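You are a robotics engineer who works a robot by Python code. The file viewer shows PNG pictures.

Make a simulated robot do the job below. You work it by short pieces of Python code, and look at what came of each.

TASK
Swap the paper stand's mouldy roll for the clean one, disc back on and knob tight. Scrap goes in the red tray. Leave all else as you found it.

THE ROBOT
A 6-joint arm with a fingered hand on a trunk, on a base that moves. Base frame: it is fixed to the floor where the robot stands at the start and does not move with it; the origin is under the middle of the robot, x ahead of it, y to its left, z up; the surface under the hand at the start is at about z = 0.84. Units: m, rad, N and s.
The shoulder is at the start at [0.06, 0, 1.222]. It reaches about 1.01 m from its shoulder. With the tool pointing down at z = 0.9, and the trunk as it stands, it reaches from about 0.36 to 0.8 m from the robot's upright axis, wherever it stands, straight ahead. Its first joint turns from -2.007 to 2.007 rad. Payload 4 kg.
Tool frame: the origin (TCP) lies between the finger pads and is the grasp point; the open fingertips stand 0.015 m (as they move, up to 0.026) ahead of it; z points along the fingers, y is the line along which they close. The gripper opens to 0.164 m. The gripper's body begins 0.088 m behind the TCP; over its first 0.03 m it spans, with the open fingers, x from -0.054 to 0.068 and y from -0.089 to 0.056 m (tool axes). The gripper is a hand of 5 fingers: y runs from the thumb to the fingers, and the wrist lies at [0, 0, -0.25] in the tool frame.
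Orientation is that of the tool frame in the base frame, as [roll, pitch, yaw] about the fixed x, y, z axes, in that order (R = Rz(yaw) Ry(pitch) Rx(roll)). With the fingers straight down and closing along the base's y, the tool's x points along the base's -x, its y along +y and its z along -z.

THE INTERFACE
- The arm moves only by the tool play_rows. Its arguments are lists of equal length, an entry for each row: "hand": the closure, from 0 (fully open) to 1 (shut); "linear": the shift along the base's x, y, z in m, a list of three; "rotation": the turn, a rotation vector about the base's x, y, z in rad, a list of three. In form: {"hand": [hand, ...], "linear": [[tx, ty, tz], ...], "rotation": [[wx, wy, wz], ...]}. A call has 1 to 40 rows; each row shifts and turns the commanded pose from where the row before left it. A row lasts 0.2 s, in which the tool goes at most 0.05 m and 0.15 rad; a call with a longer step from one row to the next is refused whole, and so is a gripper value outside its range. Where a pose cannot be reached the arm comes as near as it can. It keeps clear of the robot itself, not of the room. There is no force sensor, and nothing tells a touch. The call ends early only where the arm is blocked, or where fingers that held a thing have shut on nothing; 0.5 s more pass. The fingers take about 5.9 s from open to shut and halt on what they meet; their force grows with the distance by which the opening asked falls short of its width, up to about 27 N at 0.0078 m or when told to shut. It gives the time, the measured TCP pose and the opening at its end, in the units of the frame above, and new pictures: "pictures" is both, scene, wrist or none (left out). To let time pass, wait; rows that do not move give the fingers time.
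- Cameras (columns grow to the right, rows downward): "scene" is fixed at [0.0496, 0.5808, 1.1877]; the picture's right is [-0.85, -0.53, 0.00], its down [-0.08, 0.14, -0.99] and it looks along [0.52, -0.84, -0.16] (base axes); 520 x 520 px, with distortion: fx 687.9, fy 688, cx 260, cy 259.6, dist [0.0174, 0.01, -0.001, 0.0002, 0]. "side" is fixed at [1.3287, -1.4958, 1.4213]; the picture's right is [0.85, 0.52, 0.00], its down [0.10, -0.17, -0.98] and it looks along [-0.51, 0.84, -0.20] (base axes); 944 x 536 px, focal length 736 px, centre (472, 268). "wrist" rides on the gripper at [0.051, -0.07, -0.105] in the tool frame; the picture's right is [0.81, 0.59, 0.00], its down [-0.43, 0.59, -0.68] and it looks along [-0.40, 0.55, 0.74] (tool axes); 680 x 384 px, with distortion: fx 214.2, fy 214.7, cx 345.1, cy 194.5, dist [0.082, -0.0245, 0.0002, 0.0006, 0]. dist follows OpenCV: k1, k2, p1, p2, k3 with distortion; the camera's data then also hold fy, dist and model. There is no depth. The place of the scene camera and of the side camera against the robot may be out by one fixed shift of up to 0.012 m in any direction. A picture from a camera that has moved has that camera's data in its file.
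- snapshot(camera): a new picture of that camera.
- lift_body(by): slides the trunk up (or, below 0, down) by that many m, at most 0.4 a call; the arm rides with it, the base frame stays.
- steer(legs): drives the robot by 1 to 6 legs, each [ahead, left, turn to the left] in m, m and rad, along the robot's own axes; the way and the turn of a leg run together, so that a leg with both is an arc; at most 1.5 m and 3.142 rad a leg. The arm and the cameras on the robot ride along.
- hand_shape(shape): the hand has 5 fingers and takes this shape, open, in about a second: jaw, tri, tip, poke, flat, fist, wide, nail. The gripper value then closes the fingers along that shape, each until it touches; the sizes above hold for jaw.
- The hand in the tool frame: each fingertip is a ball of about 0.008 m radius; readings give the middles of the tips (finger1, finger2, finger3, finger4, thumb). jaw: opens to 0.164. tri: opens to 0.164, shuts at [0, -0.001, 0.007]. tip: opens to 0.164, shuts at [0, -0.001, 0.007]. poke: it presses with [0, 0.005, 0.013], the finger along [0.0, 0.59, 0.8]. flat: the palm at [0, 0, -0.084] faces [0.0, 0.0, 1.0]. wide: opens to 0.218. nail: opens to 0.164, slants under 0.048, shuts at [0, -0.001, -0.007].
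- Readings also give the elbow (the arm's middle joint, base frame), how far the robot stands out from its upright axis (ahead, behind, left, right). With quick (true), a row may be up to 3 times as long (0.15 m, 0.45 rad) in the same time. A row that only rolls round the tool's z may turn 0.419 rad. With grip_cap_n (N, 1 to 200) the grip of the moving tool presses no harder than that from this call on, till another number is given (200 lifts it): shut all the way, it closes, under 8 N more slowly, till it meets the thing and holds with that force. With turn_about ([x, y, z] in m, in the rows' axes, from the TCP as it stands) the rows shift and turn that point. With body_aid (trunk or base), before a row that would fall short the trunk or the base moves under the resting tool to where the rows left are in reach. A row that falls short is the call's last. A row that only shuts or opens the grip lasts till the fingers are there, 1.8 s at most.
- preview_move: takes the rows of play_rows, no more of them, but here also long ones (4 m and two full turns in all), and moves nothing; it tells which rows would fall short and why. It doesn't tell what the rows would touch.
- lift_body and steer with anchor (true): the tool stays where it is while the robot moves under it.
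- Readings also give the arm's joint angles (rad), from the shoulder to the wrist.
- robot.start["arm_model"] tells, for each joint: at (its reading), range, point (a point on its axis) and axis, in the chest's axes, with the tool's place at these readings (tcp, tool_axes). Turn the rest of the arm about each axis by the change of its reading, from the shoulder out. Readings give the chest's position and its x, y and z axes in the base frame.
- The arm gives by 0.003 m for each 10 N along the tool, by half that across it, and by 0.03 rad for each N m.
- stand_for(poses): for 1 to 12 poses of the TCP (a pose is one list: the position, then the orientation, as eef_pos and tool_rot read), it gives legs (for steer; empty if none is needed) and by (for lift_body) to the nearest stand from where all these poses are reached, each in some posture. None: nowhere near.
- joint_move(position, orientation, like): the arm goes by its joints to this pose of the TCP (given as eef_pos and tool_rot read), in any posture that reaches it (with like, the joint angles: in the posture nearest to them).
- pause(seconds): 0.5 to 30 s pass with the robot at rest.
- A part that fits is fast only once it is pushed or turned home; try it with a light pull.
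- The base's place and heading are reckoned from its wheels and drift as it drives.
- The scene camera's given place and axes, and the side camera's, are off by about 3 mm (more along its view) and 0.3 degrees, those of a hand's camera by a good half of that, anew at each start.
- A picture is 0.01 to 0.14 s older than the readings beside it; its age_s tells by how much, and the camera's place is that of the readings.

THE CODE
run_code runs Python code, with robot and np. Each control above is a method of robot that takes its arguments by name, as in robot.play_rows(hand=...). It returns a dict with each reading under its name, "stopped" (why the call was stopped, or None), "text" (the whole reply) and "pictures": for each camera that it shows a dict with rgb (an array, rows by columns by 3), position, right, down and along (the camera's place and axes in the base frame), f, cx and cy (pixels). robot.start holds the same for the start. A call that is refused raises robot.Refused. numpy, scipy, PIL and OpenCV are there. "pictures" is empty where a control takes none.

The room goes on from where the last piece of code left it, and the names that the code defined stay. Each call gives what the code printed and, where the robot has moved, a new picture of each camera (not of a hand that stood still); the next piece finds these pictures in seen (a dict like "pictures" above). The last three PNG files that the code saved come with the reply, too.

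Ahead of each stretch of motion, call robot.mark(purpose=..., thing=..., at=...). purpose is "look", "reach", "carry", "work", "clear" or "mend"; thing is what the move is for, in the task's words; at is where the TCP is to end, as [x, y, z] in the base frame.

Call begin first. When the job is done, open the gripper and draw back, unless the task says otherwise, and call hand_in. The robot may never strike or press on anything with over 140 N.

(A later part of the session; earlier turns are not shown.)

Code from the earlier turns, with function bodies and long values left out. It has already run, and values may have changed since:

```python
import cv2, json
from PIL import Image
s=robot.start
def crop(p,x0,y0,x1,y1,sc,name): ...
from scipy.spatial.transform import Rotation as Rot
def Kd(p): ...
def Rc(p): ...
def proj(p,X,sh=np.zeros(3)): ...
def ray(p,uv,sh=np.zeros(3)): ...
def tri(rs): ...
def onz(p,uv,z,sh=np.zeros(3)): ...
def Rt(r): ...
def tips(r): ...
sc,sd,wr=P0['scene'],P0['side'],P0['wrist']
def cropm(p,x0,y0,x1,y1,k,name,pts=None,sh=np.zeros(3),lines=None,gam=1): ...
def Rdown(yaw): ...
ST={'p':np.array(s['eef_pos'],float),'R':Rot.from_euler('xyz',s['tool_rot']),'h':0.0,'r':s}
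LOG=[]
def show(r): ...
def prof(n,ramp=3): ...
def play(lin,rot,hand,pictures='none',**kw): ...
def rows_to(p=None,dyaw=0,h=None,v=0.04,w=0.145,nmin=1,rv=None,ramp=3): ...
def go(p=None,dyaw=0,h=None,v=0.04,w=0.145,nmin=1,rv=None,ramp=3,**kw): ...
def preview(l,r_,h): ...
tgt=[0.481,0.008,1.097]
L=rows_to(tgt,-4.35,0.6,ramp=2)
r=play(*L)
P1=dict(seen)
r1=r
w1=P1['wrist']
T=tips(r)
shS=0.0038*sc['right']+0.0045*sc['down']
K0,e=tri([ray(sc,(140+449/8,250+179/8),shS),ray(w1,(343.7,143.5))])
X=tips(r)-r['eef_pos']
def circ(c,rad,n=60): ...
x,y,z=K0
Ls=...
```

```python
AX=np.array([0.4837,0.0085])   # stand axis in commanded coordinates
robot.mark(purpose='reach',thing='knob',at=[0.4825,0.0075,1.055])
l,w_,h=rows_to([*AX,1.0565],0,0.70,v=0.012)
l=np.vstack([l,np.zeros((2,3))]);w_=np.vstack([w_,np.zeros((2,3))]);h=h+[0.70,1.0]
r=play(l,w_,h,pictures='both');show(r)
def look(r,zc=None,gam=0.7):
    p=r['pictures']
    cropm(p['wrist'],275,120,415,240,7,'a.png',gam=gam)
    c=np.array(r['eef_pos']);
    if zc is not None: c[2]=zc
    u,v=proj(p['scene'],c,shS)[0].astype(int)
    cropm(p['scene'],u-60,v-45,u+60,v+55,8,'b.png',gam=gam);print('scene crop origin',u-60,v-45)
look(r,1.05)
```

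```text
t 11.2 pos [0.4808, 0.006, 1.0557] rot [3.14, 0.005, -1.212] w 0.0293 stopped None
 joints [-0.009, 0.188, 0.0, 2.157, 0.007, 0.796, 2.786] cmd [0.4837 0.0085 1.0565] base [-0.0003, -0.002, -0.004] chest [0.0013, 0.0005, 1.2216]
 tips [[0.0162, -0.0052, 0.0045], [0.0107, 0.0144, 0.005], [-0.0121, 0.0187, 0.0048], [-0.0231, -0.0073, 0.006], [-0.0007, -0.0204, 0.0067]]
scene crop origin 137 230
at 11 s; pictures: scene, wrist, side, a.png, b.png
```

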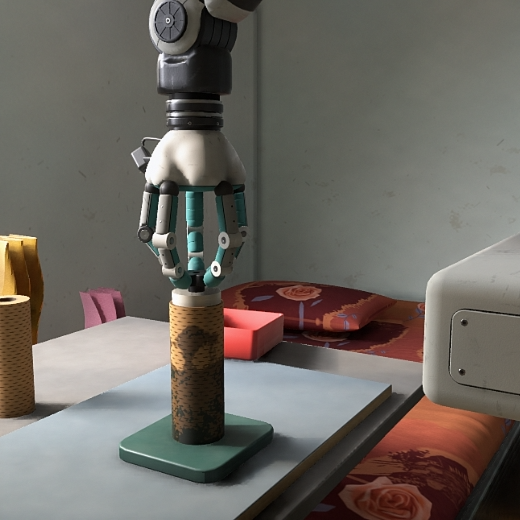

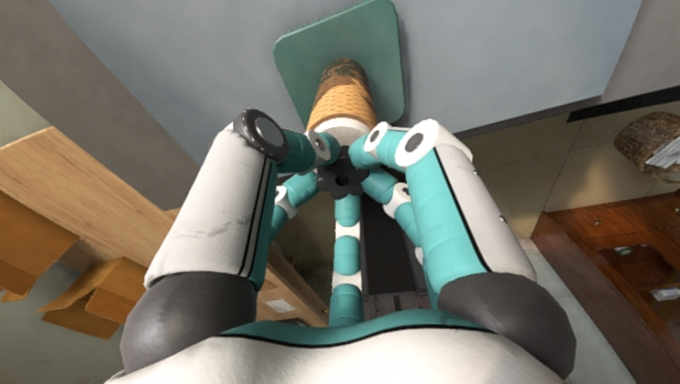

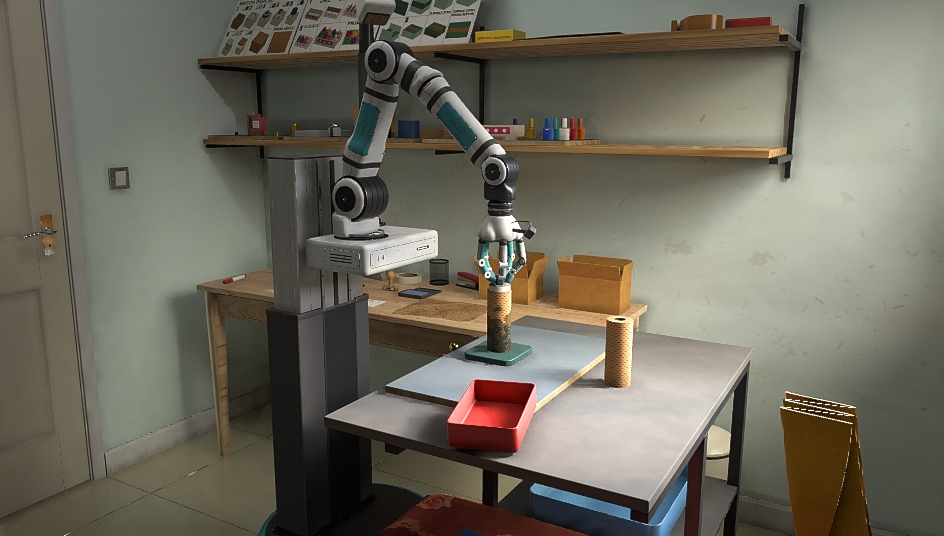

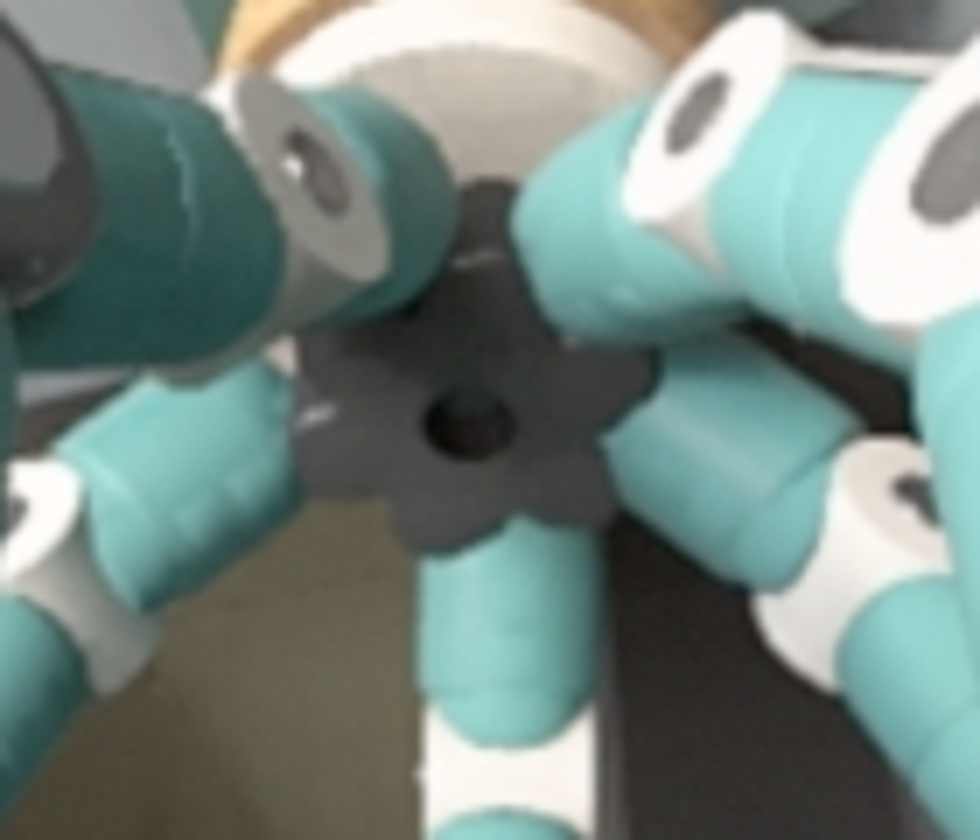

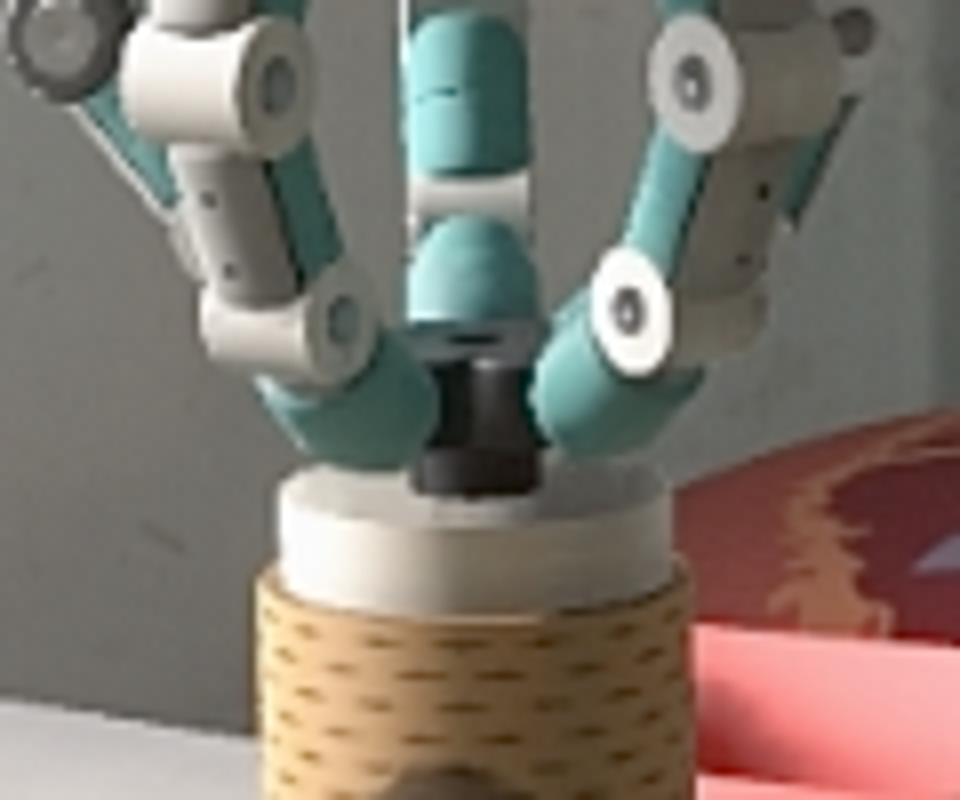

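```python
P2=dict(seen);r2=r
w2=r['pictures']['wrist']
print(onz(w2,(342.0,180.7),1.054), onz(w1,(343.7,143.5),1.054))
def gray(p): return cv2.cvtColor(np.asarray(p['rgb']).astype(np.uint8),cv2.COLOR_RGB2GRAY).astype(np.float32)
def shift(pa,pb,box):
    x0,y0,x1,y1=box
    a=gray(pa)[y0:y1,x0:x1];b=gray(pb)
    M=np.array([[1,0,x0],[0,1,y0]],np.float32)
    try:
        cc,M=cv2.findTransformECC(a,b,M,cv2.MOTION_TRANSLATION,(3,200,1e-6),None,1)
    except Exception as e: return None
    return np.round([M[0,2]-x0,M[1,2]-y0,cc],2)
def standcheck(p):
    for n,b in dict(baseL=(112,435,140,470),baseF=(190,462,230,490),baseR=(250,415,280,450)).items(): print(n,shift(sc,p,b),end=' ')
    print()
standcheck(P2['scene']);print('rolltop',shift(sc,P2['scene'],(162,305,230,345)))
```

```text
[0.4815 0.0068 1.054 ] [0.4826 0.0079 1.054 ]
baseL [-0.01  0.02  1.  ] baseF [ 0.01 -0.03  0.99] baseR [-0.04 -0.03  1.  ] 
rolltop [0.05 0.02 1.  ]
at 11 s; pictures: none, as the robot has not moved
```

```python
robot.mark(purpose='work',thing='knob',at=[0.4825,0.0075,1.057])
r=go(ST['p']+[0,0,0.0006],2.0,pictures='both',ramp=1);show(r)
look(r,1.05);standcheck(r['pictures']['scene']);print('rolltop',shift(sc,r['pictures']['scene'],(162,305,230,345)))
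```

```text
t 14.7 pos [0.4819, 0.0083, 1.0565] rot [-3.14, 0.004, 0.793] w 0.0297 stopped None
 joints [-0.016, 0.19, 0.0, 2.154, 0.002, 0.801, 0.794] cmd [0.4837 0.0085 1.0571] base [-0.0003, -0.002, -0.004] chest [0.0023, 0.0028, 1.2232]
 tips [[0.015, -0.0063, 0.005], [0.0098, 0.0133, 0.0053], [-0.0133, 0.0181, 0.0047], [-0.0256, -0.0102, 0.0057], [0.0012, -0.0195, 0.0048]]
scene crop origin 135 231
baseL [ 0.37 -1.14  0.98] baseF [-0.08 -0.61  0.97] baseR [ 0.09 -0.16  1.  ] 
rolltop [ 1.03 -0.66  0.98]
at 15 s; pictures: scene, wrist, side, a.png, b.png
```

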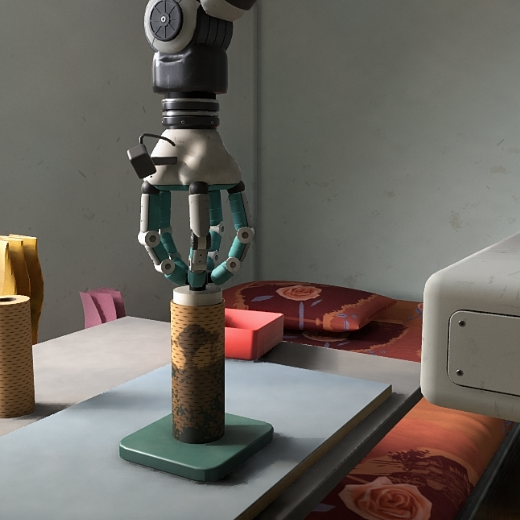

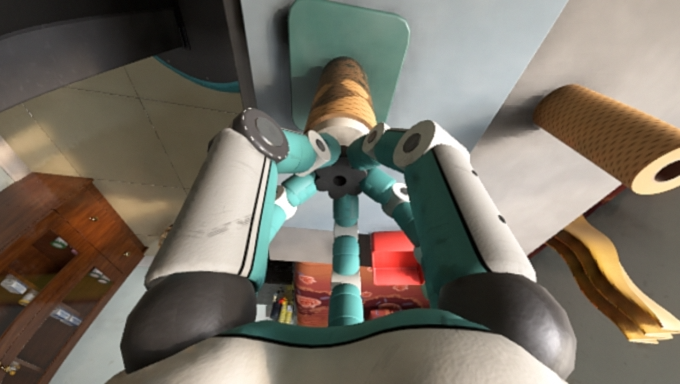

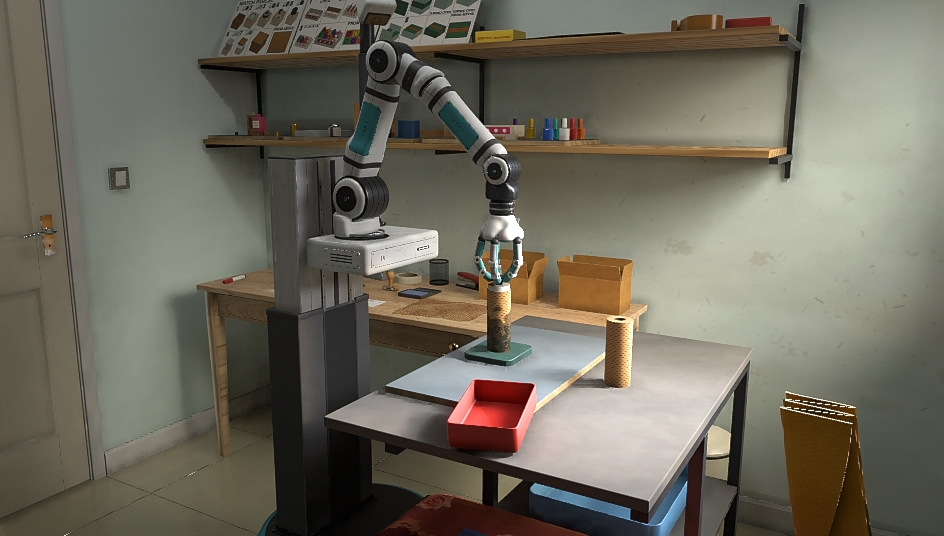

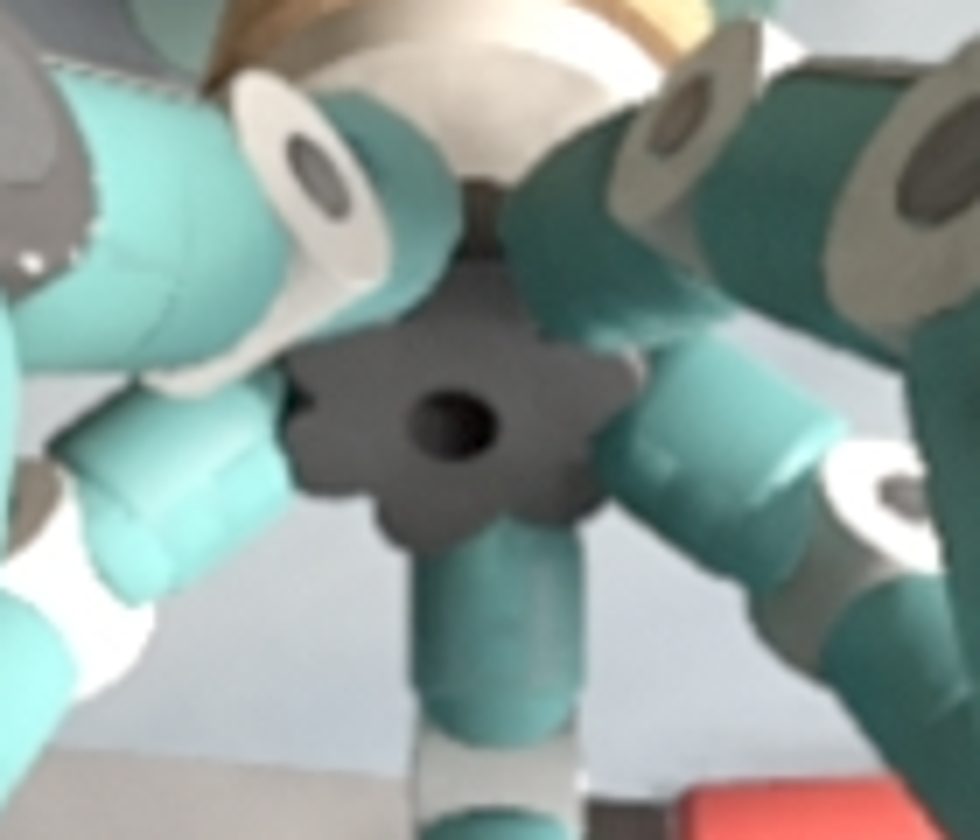

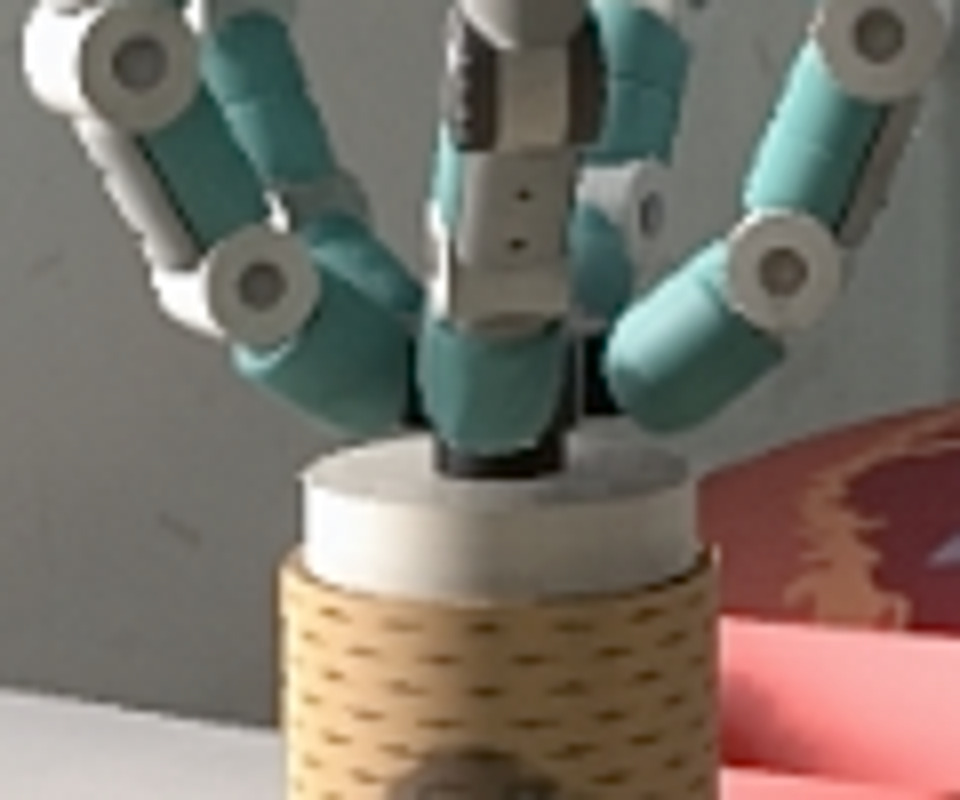

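```python
P3=dict(seen);r3=r
def toolcam(r,p):
    R=Rt(r);q=dict(p);q['position']=R.T@(np.array(p['position'])-r['eef_pos'])
    for k in('right','down','along'): q[k]=R.T@np.array(p[k])
    return q
WT=toolcam(r,r['pictures']['wrist']);print({k:v for k,v in WT.items() if k!='rgb'})
for uv in[(342.0,180.7),(339.7,180.7)]:
    for z in(0.001,0.002,0.003):
        o=onz(WT,uv,z);print(uv,o,Rt(r)@o+r['eef_pos'])
for n,p in(('1',P1),('2',P2),('3',P3)):
    print(n,'chest',shift(sc,p['scene'],(440,300,500,400)))
for q in LOG: print(q['eef_pos'],q['chest position'],q['chest axes'],q['joint angles'])
a=robot.snapshot(camera='scene');print(a['text']);standcheck(a['pictures']['scene'])
im=Image.new('RGB',(1200,900))
for i,p in enumerate((P2,P3)):
    im.paste(cropm(p['scene'],100,200,300,500,3,None),(600*i,0))
im.save('a.png')
```

```text
{'position': array([ 0.0521, -0.0687, -0.1053]), 'right': array([0.8087, 0.5883, 0.0002]), 'down': array([-0.433 ,  0.5956, -0.6765]), 'along': array([-0.3981,  0.5469,  0.7364]), 'f': 214.2, 'cx': 345.1, 'cy': 194.5, 'fy': 214.7, 'dist': array([ 0.082 , -0.0245,  0.0002,  0.0006,  0.    ]), 'model': 'radial', 'age_s': 0.025}
(342.0, 180.7) [ 0.     -0.0005  0.001 ] [0.4815 0.0087 1.0555]
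(342.0, 180.7) [-0.0005  0.0001  0.002 ] [0.4816 0.0079 1.0545]
(342.0, 180.7) [-0.001   0.0007  0.003 ] [0.4817 0.0071 1.0535]
(339.7, 180.7) [-0.0012 -0.0014  0.001 ] [0.4801 0.0084 1.0555]
(339.7, 180.7) [-0.0017 -0.0008  0.002 ] [0.4802 0.0076 1.0545]
(339.7, 180.7) [-0.0022 -0.0001  0.003 ] [0.4803 0.0068 1.0535]
1 chest [ 0.47 -0.46  0.92]
2 chest [ 0.22 -0.37  0.91]
3 chest None
[0.4797, 0.007, 1.0951] [0.0011, 0.0007, 1.2216] [[1.0, 0.0, -0.0009], [0.0, 1.0, -0.0009], [0.0009, 0.0009, 1.0]] [-0.012, 0.11, 0.0, 2.131, 0.005, 0.901, 2.789]
[0.4808, 0.006, 1.0557] [0.0013, 0.0005, 1.2216] [[1.0, 0.0, -0.0011], [0.0, 1.0, -0.0007], [0.0011, 0.0007, 1.0]] [-0.009, 0.188, 0.0, 2.157, 0.007, 0.796, 2.786]
[0.4819, 0.0083, 1.0565] [0.0023, 0.0028, 1.2232] [[1.0, 0.0, -0.0019], [0.0, 1.0, -0.0018], [0.0019, 0.0018, 1.0]] [-0.016, 0.19, 0.0, 2.154, 0.002, 0.801, 0.794]
taken
baseL [ 0.36 -1.36  0.98] baseF [-0.12 -0.68  0.96] baseR [ 0.09 -0.17  1.  ]
at 15 s; pictures: a.png
```

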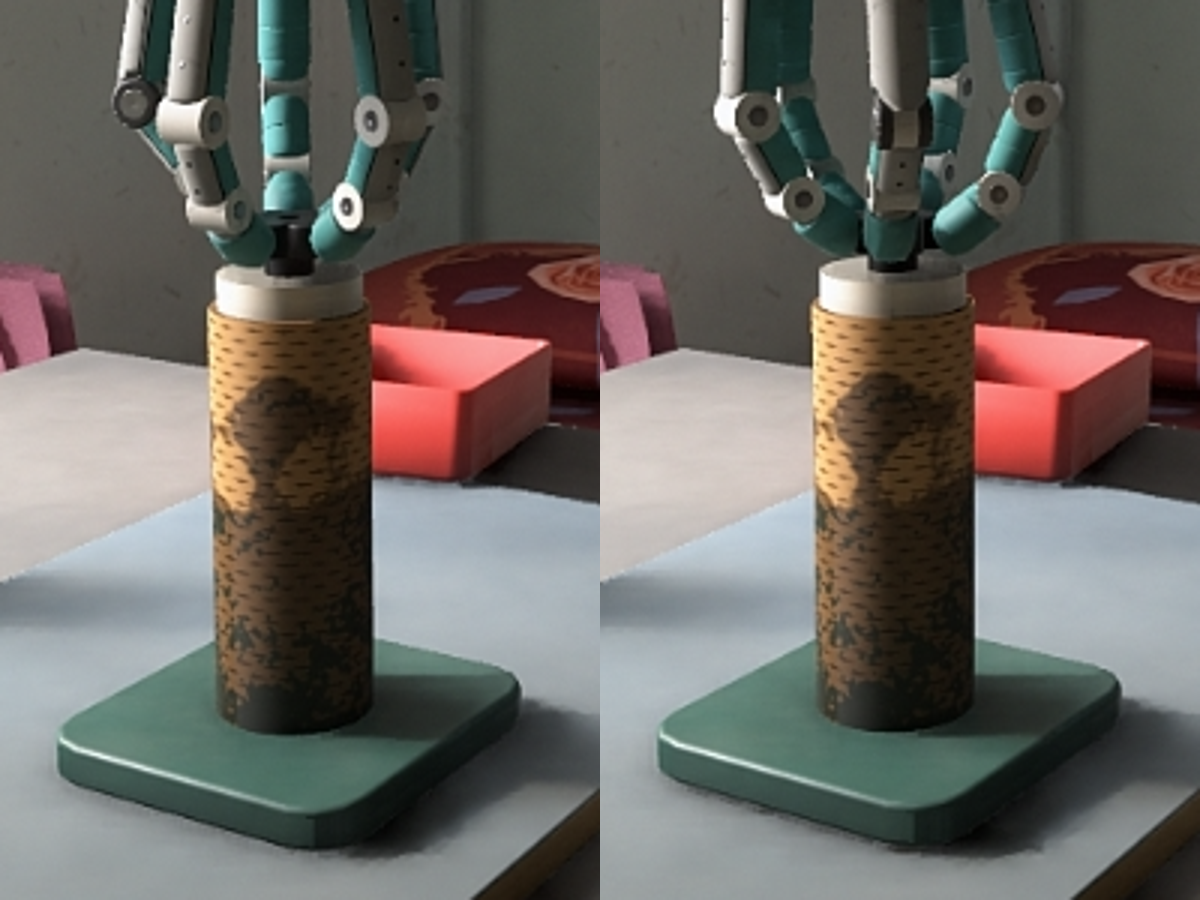

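```python
AM=s['arm_model']
def fk(r):
    q=np.array(r['joint angles'])-np.array(AM['at'])
    R=np.eye(3);t=np.zeros(3)
    for i in range(7):
        a=np.array(AM['axis'][i]);p=np.array(AM['point'][i])
        if np.linalg.norm(a)<.5: continue
        Ri=Rot.from_rotvec(a/np.linalg.norm(a)*q[i]).as_matrix()
        t=t+R@(p-Ri@p);R=R@Ri
    x=R@np.array(AM['tcp'])+t
    C=np.array(r['chest axes']).T
    return np.array(r['chest position'])+C@x
for rr,p in((s,wr),(r1,w1),(r2,w2),(r2,P2['wrist']),(r3,r3['pictures']['wrist']),(r3,P3['wrist'])):
    print(toolcam(rr,p)['position'],p['position'],rr['eef_pos'],fk(rr))
a=robot.snapshot(camera='wrist');print(a.keys(),a['pictures']['wrist']['position'])
```

```text
[ 0.051  -0.07   -0.1057] [0.4446 0.0886 1.2503] [0.4953, 0.1585, 1.1444] [0.4939 0.1558 1.1453]
[ 0.0502 -0.0702 -0.1074] [ 0.5631 -0.0156  1.2024] [0.4797, 0.007, 1.0951] [0.4783 0.0052 1.0978]
[ 0.0515 -0.0695 -0.1051] [ 0.5643 -0.0183  1.1604] [0.4808, 0.006, 1.0557] [0.4807 0.0041 1.0564]
[ 0.0515 -0.0695 -0.1051] [ 0.5643 -0.0183  1.1604] [0.4808, 0.006, 1.0557] [0.4807 0.0041 1.0564]
[ 0.0521 -0.0687 -0.1053] [0.4699 0.0938 1.1617] [0.4819, 0.0083, 1.0565] [0.4814 0.0083 1.0577]
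[ 0.0519 -0.0687 -0.1054] [0.4698 0.0937 1.1618] [0.4819, 0.0083, 1.0565] [0.4814 0.0083 1.0577]
dict_keys(['stopped', 'text', 'taken', 'pictures']) [0.4698 0.0937 1.1618]
at 15 s; pictures: none, as the robot has not moved
```

```python
WT=dict(WT);WT['position']=np.array([0.051,-0.07,-0.105])
def screw(dyaw,dz,off,ax=None,h=1.0,w=0.148,**kw):
    ax=AX if ax is None else ax
    n=int(np.ceil(abs(dyaw)/w));p=ST['p'].copy();z0=p[2];l=[];rr=[]
    e0=p[:2]-(ax-ST['R'].apply([off[0],off[1],0])[:2])
    for i in range(1,n+1):
        R=Rot.from_rotvec([0,0,dyaw*i/n])*ST['R']
        q=np.r_[ax-R.apply([off[0],off[1],0])[:2]+e0*max(0,1-i/3),z0+dz*i/n]
        l.append(q-p);p=q;rr.append([0,0,dyaw/n])
    return play(l,rr,[h]*n,**kw)
AX=np.array([0.4835,0.008])
r=screw(3.68,0.0005,(-0.002,-0.001),pictures='both',grip_cap_n=9);show(r)
look(r,1.05);standcheck(r['pictures']['scene']);print('rolltop',shift(sc,r['pictures']['scene'],(162,305,230,345)))
```

```text
t 20.2 pos [0.4786, 0.0055, 1.056] rot [3.136, 0.0, -1.816] w 0.0295 stopped None
 joints [-0.007, 0.185, 0.0, 2.161, 0.003, 0.801, -2.894] cmd [0.4821 0.0063 1.0576] base [-0.0003, -0.002, -0.004] chest [0.0009, 0.0013, 1.2202]
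 tips [[0.0159, -0.0046, 0.0062], [0.0095, 0.0157, 0.0068], [-0.0138, 0.0183, 0.0061], [-0.0259, -0.0077, 0.0063], [0.0008, -0.0216, 0.0057]]
scene crop origin 139 231
baseL [ 0.53 -0.13  1.  ] baseF [ 0.55 -0.3   0.99] baseR [ 0.25 -0.16  1.  ] 
rolltop [ 0.49 -0.05  0.99]
at 20 s; pictures: scene, wrist, side, a.png, b.png
```

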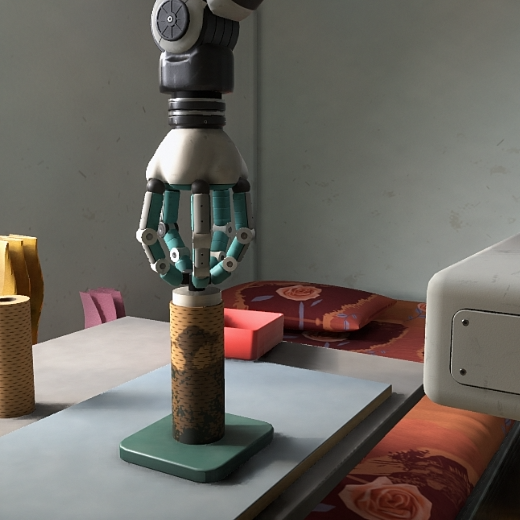

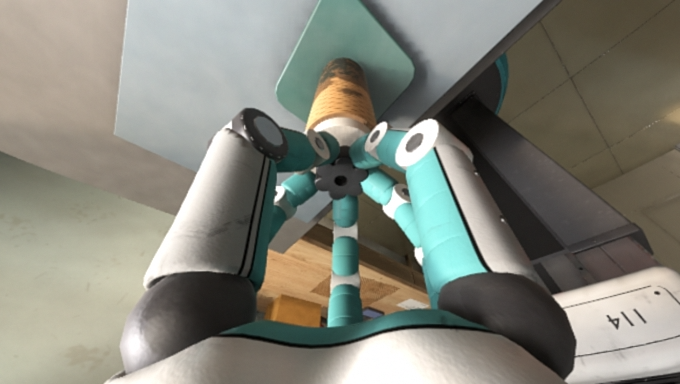

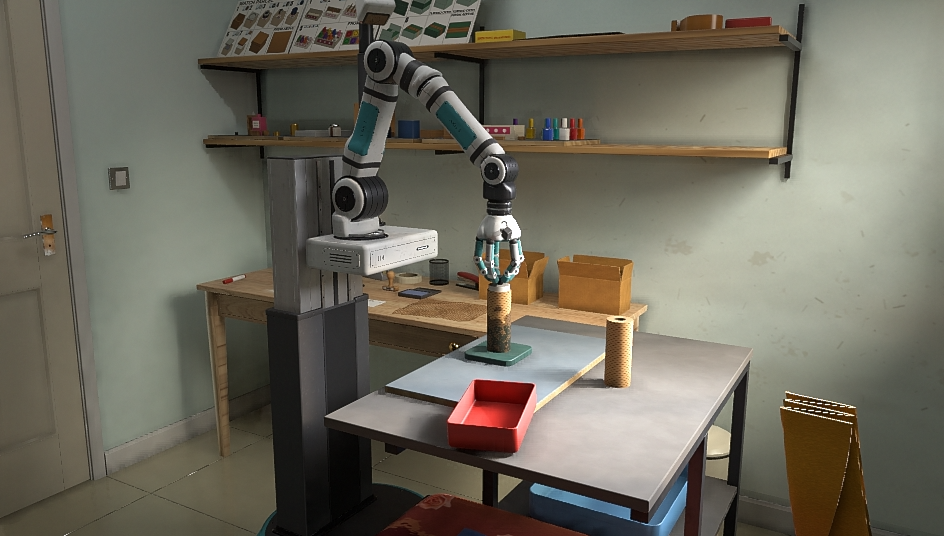

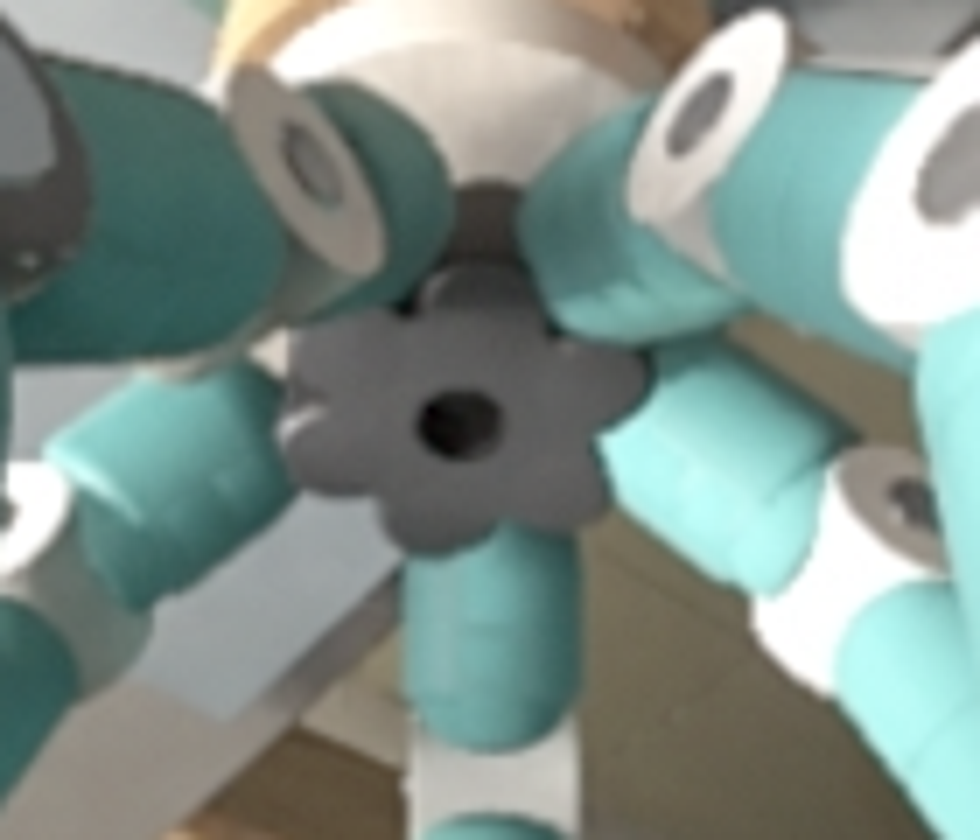

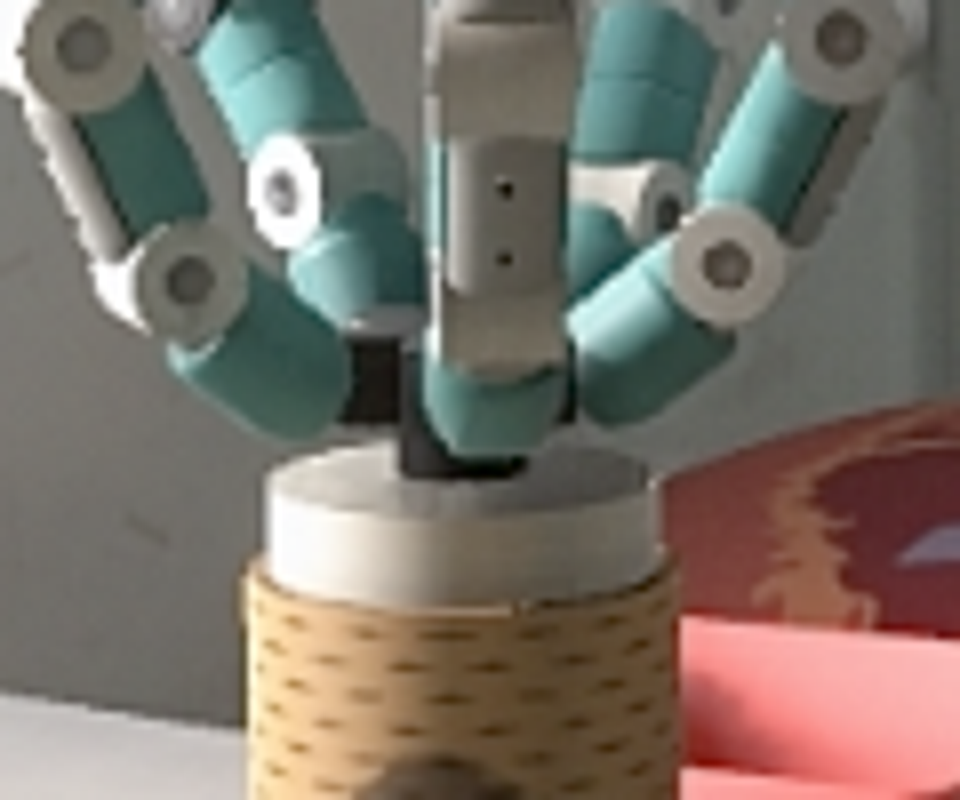

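```python
P4=dict(seen);r4=r
r=go(ST['p']+[0,0,0.002],pictures='both');show(r)
standcheck(r['pictures']['scene']);print('rolltop',shift(sc,r['pictures']['scene'],(162,305,230,345)))
print('hand',shift(P4['scene'],r['pictures']['scene'],(160,90,230,130)))
def pair(ps,box,k,name,gam=0.7):
    x0,y0,x1,y1=box;W=int((x1-x0)*k);H=int((y1-y0)*k)
    im=Image.new('RGB',(W*len(ps),H))
    for i,p in enumerate(ps): im.paste(cropm(p,*box,k,None,gam=gam),(W*i,0))
    im.save(name)
pair([sc,P4['scene'],r['pictures']['scene']],(165,255,230,320),8,'a.png')
```

```text
t 20.5 pos [0.4785, 0.0057, 1.0563] rot [3.134, -0.001, -1.816] w 0.0295 stopped None
 joints [-0.007, 0.183, 0.0, 2.161, 0.003, 0.803, -2.894] cmd [0.4821 0.0063 1.0596] base [-0.0003, -0.002, -0.004] chest [0.0011, 0.0013, 1.22]
 tips [[0.0159, -0.0046, 0.0062], [0.0095, 0.0157, 0.0068], [-0.0138, 0.0183, 0.0061], [-0.0259, -0.0077, 0.0063], [0.0008, -0.0216, 0.0057]]
baseL [ 0.48 -0.15  1.  ] baseF [ 0.57 -0.28  0.99] baseR [ 0.26 -0.2   1.  ] 
rolltop [ 0.45 -0.05  0.99]
hand [-0.46 -0.29  0.98]
at 21 s; pictures: scene, wrist, side, a.png
```

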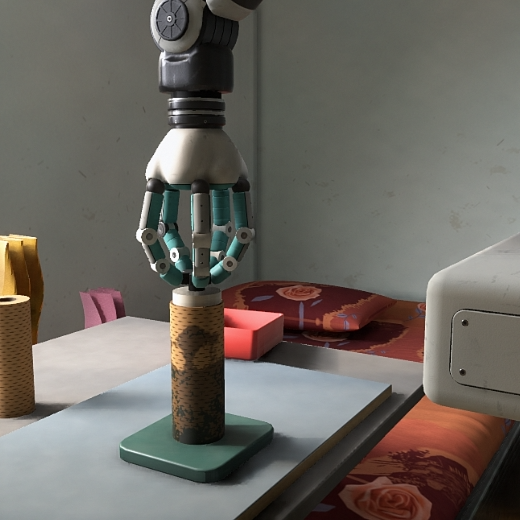

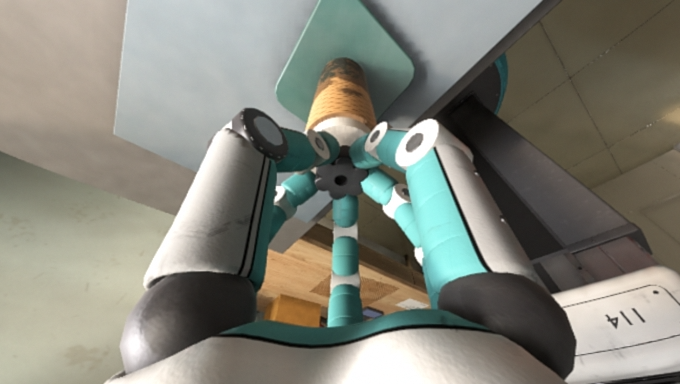

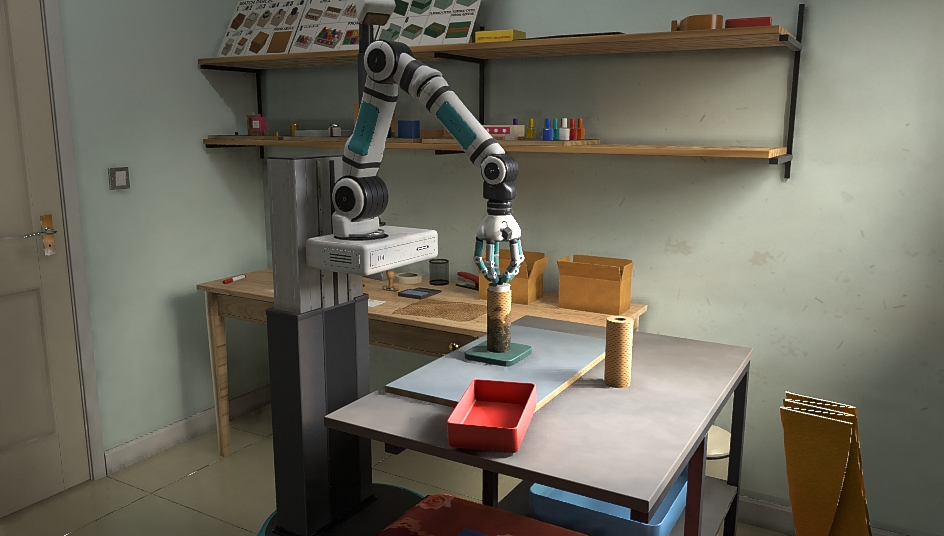

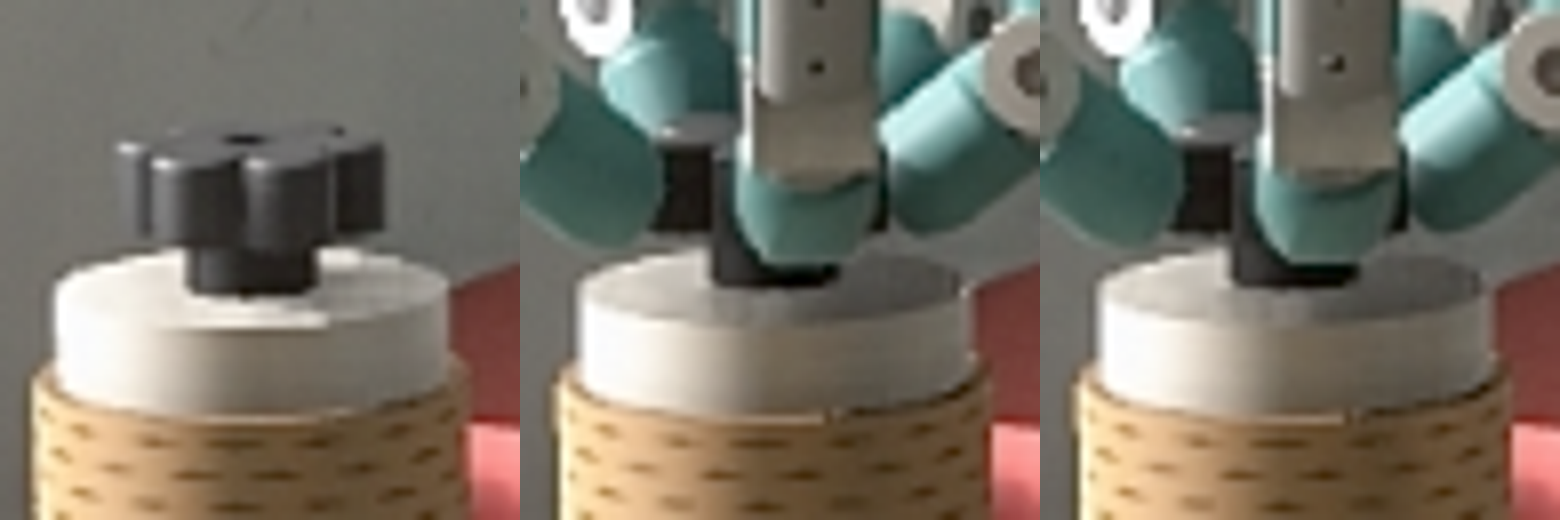

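```python
print('hand',shift(P4['scene'],seen['scene'],(160,90,230,130)),'knob',shift(P4['scene'],seen['scene'],(180,268,212,294)))
def rollrows(dyaw,w=0.41):
    # pure roll about the tool's z; dyaw>0 is anticlockwise seen from above
    z=ST['R'].apply([0,0,1]);n=int(np.ceil(abs(dyaw)/w))
    return [[0,0,0]]*n,[(-z*dyaw/n).tolist()]*n
def rewind(dyaw,z,hopen=0.70,**kw):
    sg=np.sign(dyaw);d=np.r_[AX,z]-ST['p']
    l,w_=rollrows(dyaw-sg*0.28)
    l=[[0,0,0],d]+l+[[0,0,0]];w_=[[0,0,0],[0,0,sg*0.14]]+w_+[[0,0,sg*0.14]]
    return play(l,w_,[hopen]*len(l),**kw)
def hole(p,guess=(343,180),rad=14):
    g=gray(p);g=cv2.GaussianBlur(g,(0,0),1.0)
    x0,y0=int(guess[0])-rad,int(guess[1])-rad
    dog=cv2.GaussianBlur(np.minimum(g,70),(0,0),3)
    sub=dog[y0+6:y0+2*rad-6,x0+4:x0+2*rad-4];j,i=np.unravel_index(sub.argmin(),sub.shape);cx,cy=x0+4+i,y0+6+j
    yy,xx=np.mgrid[:g.shape[0],:g.shape[1]]
    for _ in range(4):
        d=np.hypot(xx-cx,(yy-cy)*1.2)
        bg=np.median(g[(d>8)&(d<10)]);lo=np.percentile(g[d<5],50)
        m=(d<8.5)*np.clip((bg-g)/(bg-lo)*2-0.5,0,1)
        cx,cy=(m*xx).sum()/m.sum(),(m*yy).sum()/m.sum()
    return np.array([cx+0.5,cy+0.5])
print(ST['R'].apply([0,0,1]))
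k=shift(P4['scene'],seen['scene'],(180,268,212,294))
if k is not None and k[1]>-0.8:
    robot.mark(purpose='work',thing='knob',at=[0.4825,0.0075,1.056])
    r=rewind(-5.655,1.0575,pictures='both');show(r)
    uv=hole(r['pictures']['wrist']);print(uv,onz(WT,uv,0.002))
    look(r,1.05)
```

```text
hand [-0.47 -0.29  0.98] knob [-0.01 -0.09  1.  ]
[ 0.0011 -0.0023 -1.    ]
t 25.4 pos [0.4814, 0.0071, 1.0563] rot [3.136, 0.002, -1.187] w 0.0479 stopped None
 joints [-0.012, 0.192, 0.0, 2.152, 0.0, 0.805, 2.77] cmd [0.4835 0.008  1.0575] base [-0.0003, -0.002, -0.004] chest [0.0004, 0.0009, 1.2215]
 tips [[0.0298, -0.0102, 0.0054], [0.0187, 0.0269, 0.0065], [-0.0187, 0.0263, 0.0076], [-0.031, -0.0101, 0.0073], [0.0005, -0.0317, 0.0077]]
[343.8116 180.602 ] [-0.0004 -0.0008  0.002 ]
scene crop origin 136 231
at 25 s; pictures: scene, wrist, side, a.png, b.png
```

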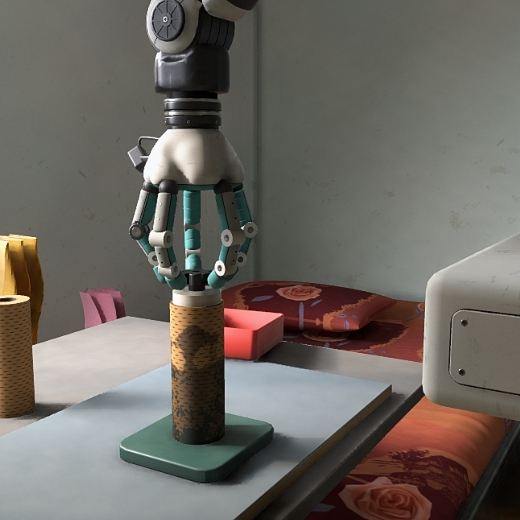

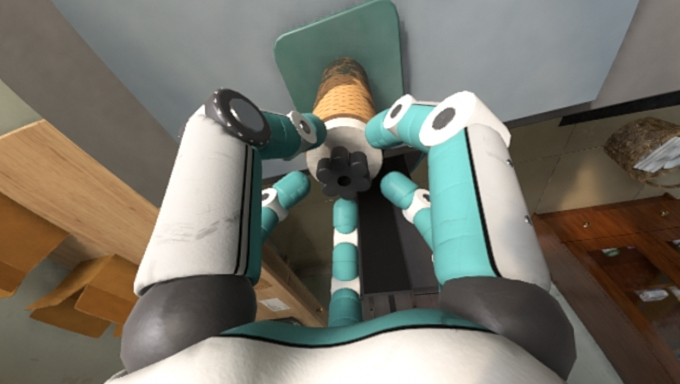

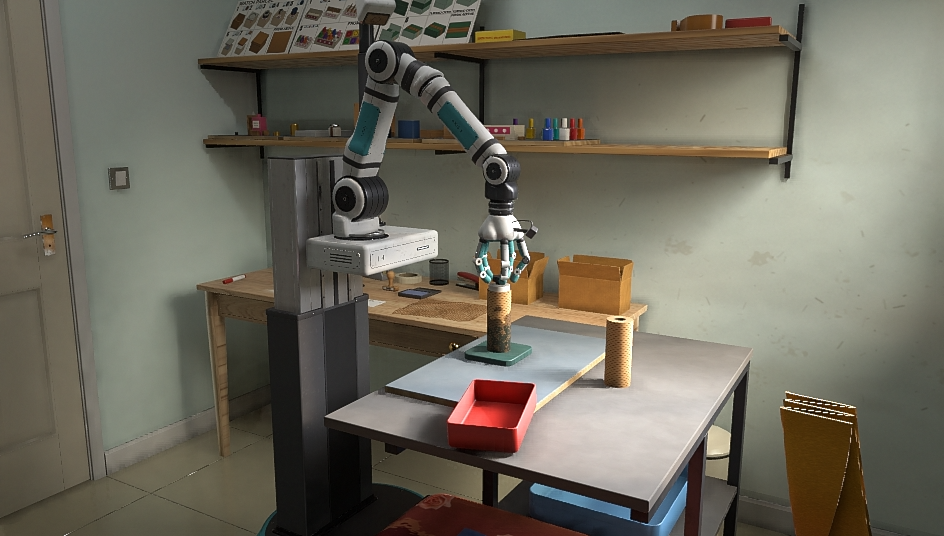

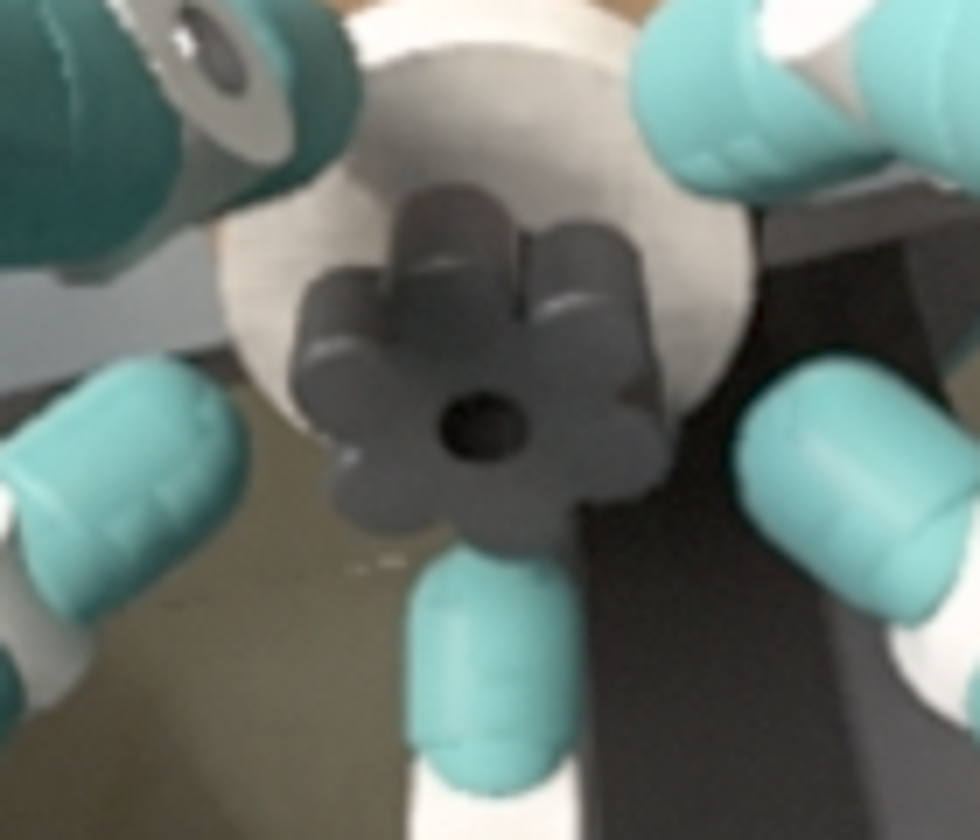

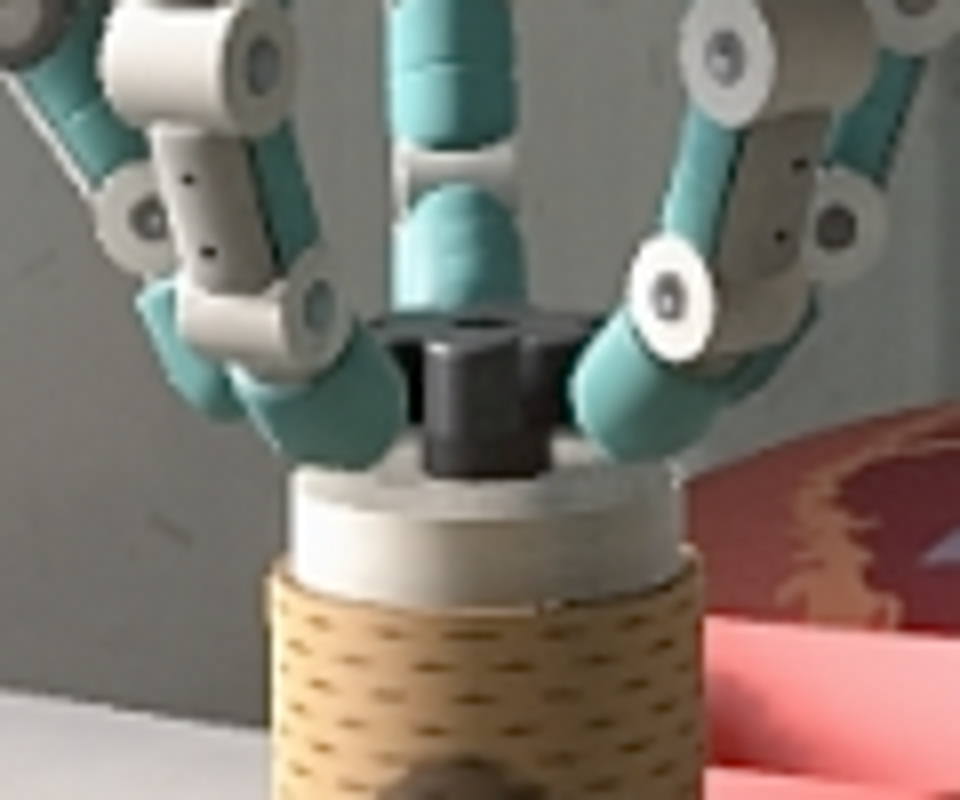

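```python
P5=dict(seen);r5=r
print(hole(P5['wrist']))
def stroke(dyaw,dz0,dz1,dxy=(0,0),w=0.36,**kw):
    sg=np.sign(dyaw)
    l,w_=rollrows(dyaw-sg*0.42,w)
    l=[[0,0,0],[dxy[0],dxy[1],dz0]]+l+[[0,0,dz1/2]]*2;w_=[[0,0,0],[0,0,sg*0.14]]+w_+[[0,0,sg*0.14]]*2
    return play(l,w_,[1.0]*len(l),**kw)
AX=AX+[-0.0006,0]
r=stroke(5.68,0.0007,0.0025,dxy=(-0.0006,0),pictures='both',grip_cap_n=8);show(r)
standcheck(r['pictures']['scene']);print('rolltop',shift(sc,r['pictures']['scene'],(162,305,230,345)))
print(hole(r['pictures']['wrist']))
look(r,1.05)
pair([sc,P4['scene'],r['pictures']['scene']],(165,255,230,320),8,'c.png')
```

```text
[343.8594 180.6006]
t 30.9 pos [0.4816, 0.0054, 1.058] rot [3.138, -0.001, -1.785] w 0.0275 stopped None
 joints [-0.01, 0.185, 0.0, 2.155, 0.002, 0.803, -2.918] cmd [0.4829 0.008  1.0607] base [-0.0002, -0.002, -0.004] chest [0.0008, 0.0009, 1.2214]
 tips [[0.0189, -0.0056, 0.0055], [0.0139, 0.019, 0.0074], [-0.0155, 0.021, 0.0056], [-0.0196, -0.0057, 0.0074], [-0.0007, -0.0201, 0.0064]]
baseL [ 0.53 -0.16  0.99] baseF [ 0.57 -0.34  0.99] baseR [ 0.27 -0.24  1.  ] 
rolltop [ 0.5  -0.08  0.99]
[344.9244 181.512 ]
scene crop origin 137 230
at 31 s; pictures: scene, wrist, side, a.png, b.png, c.png
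```

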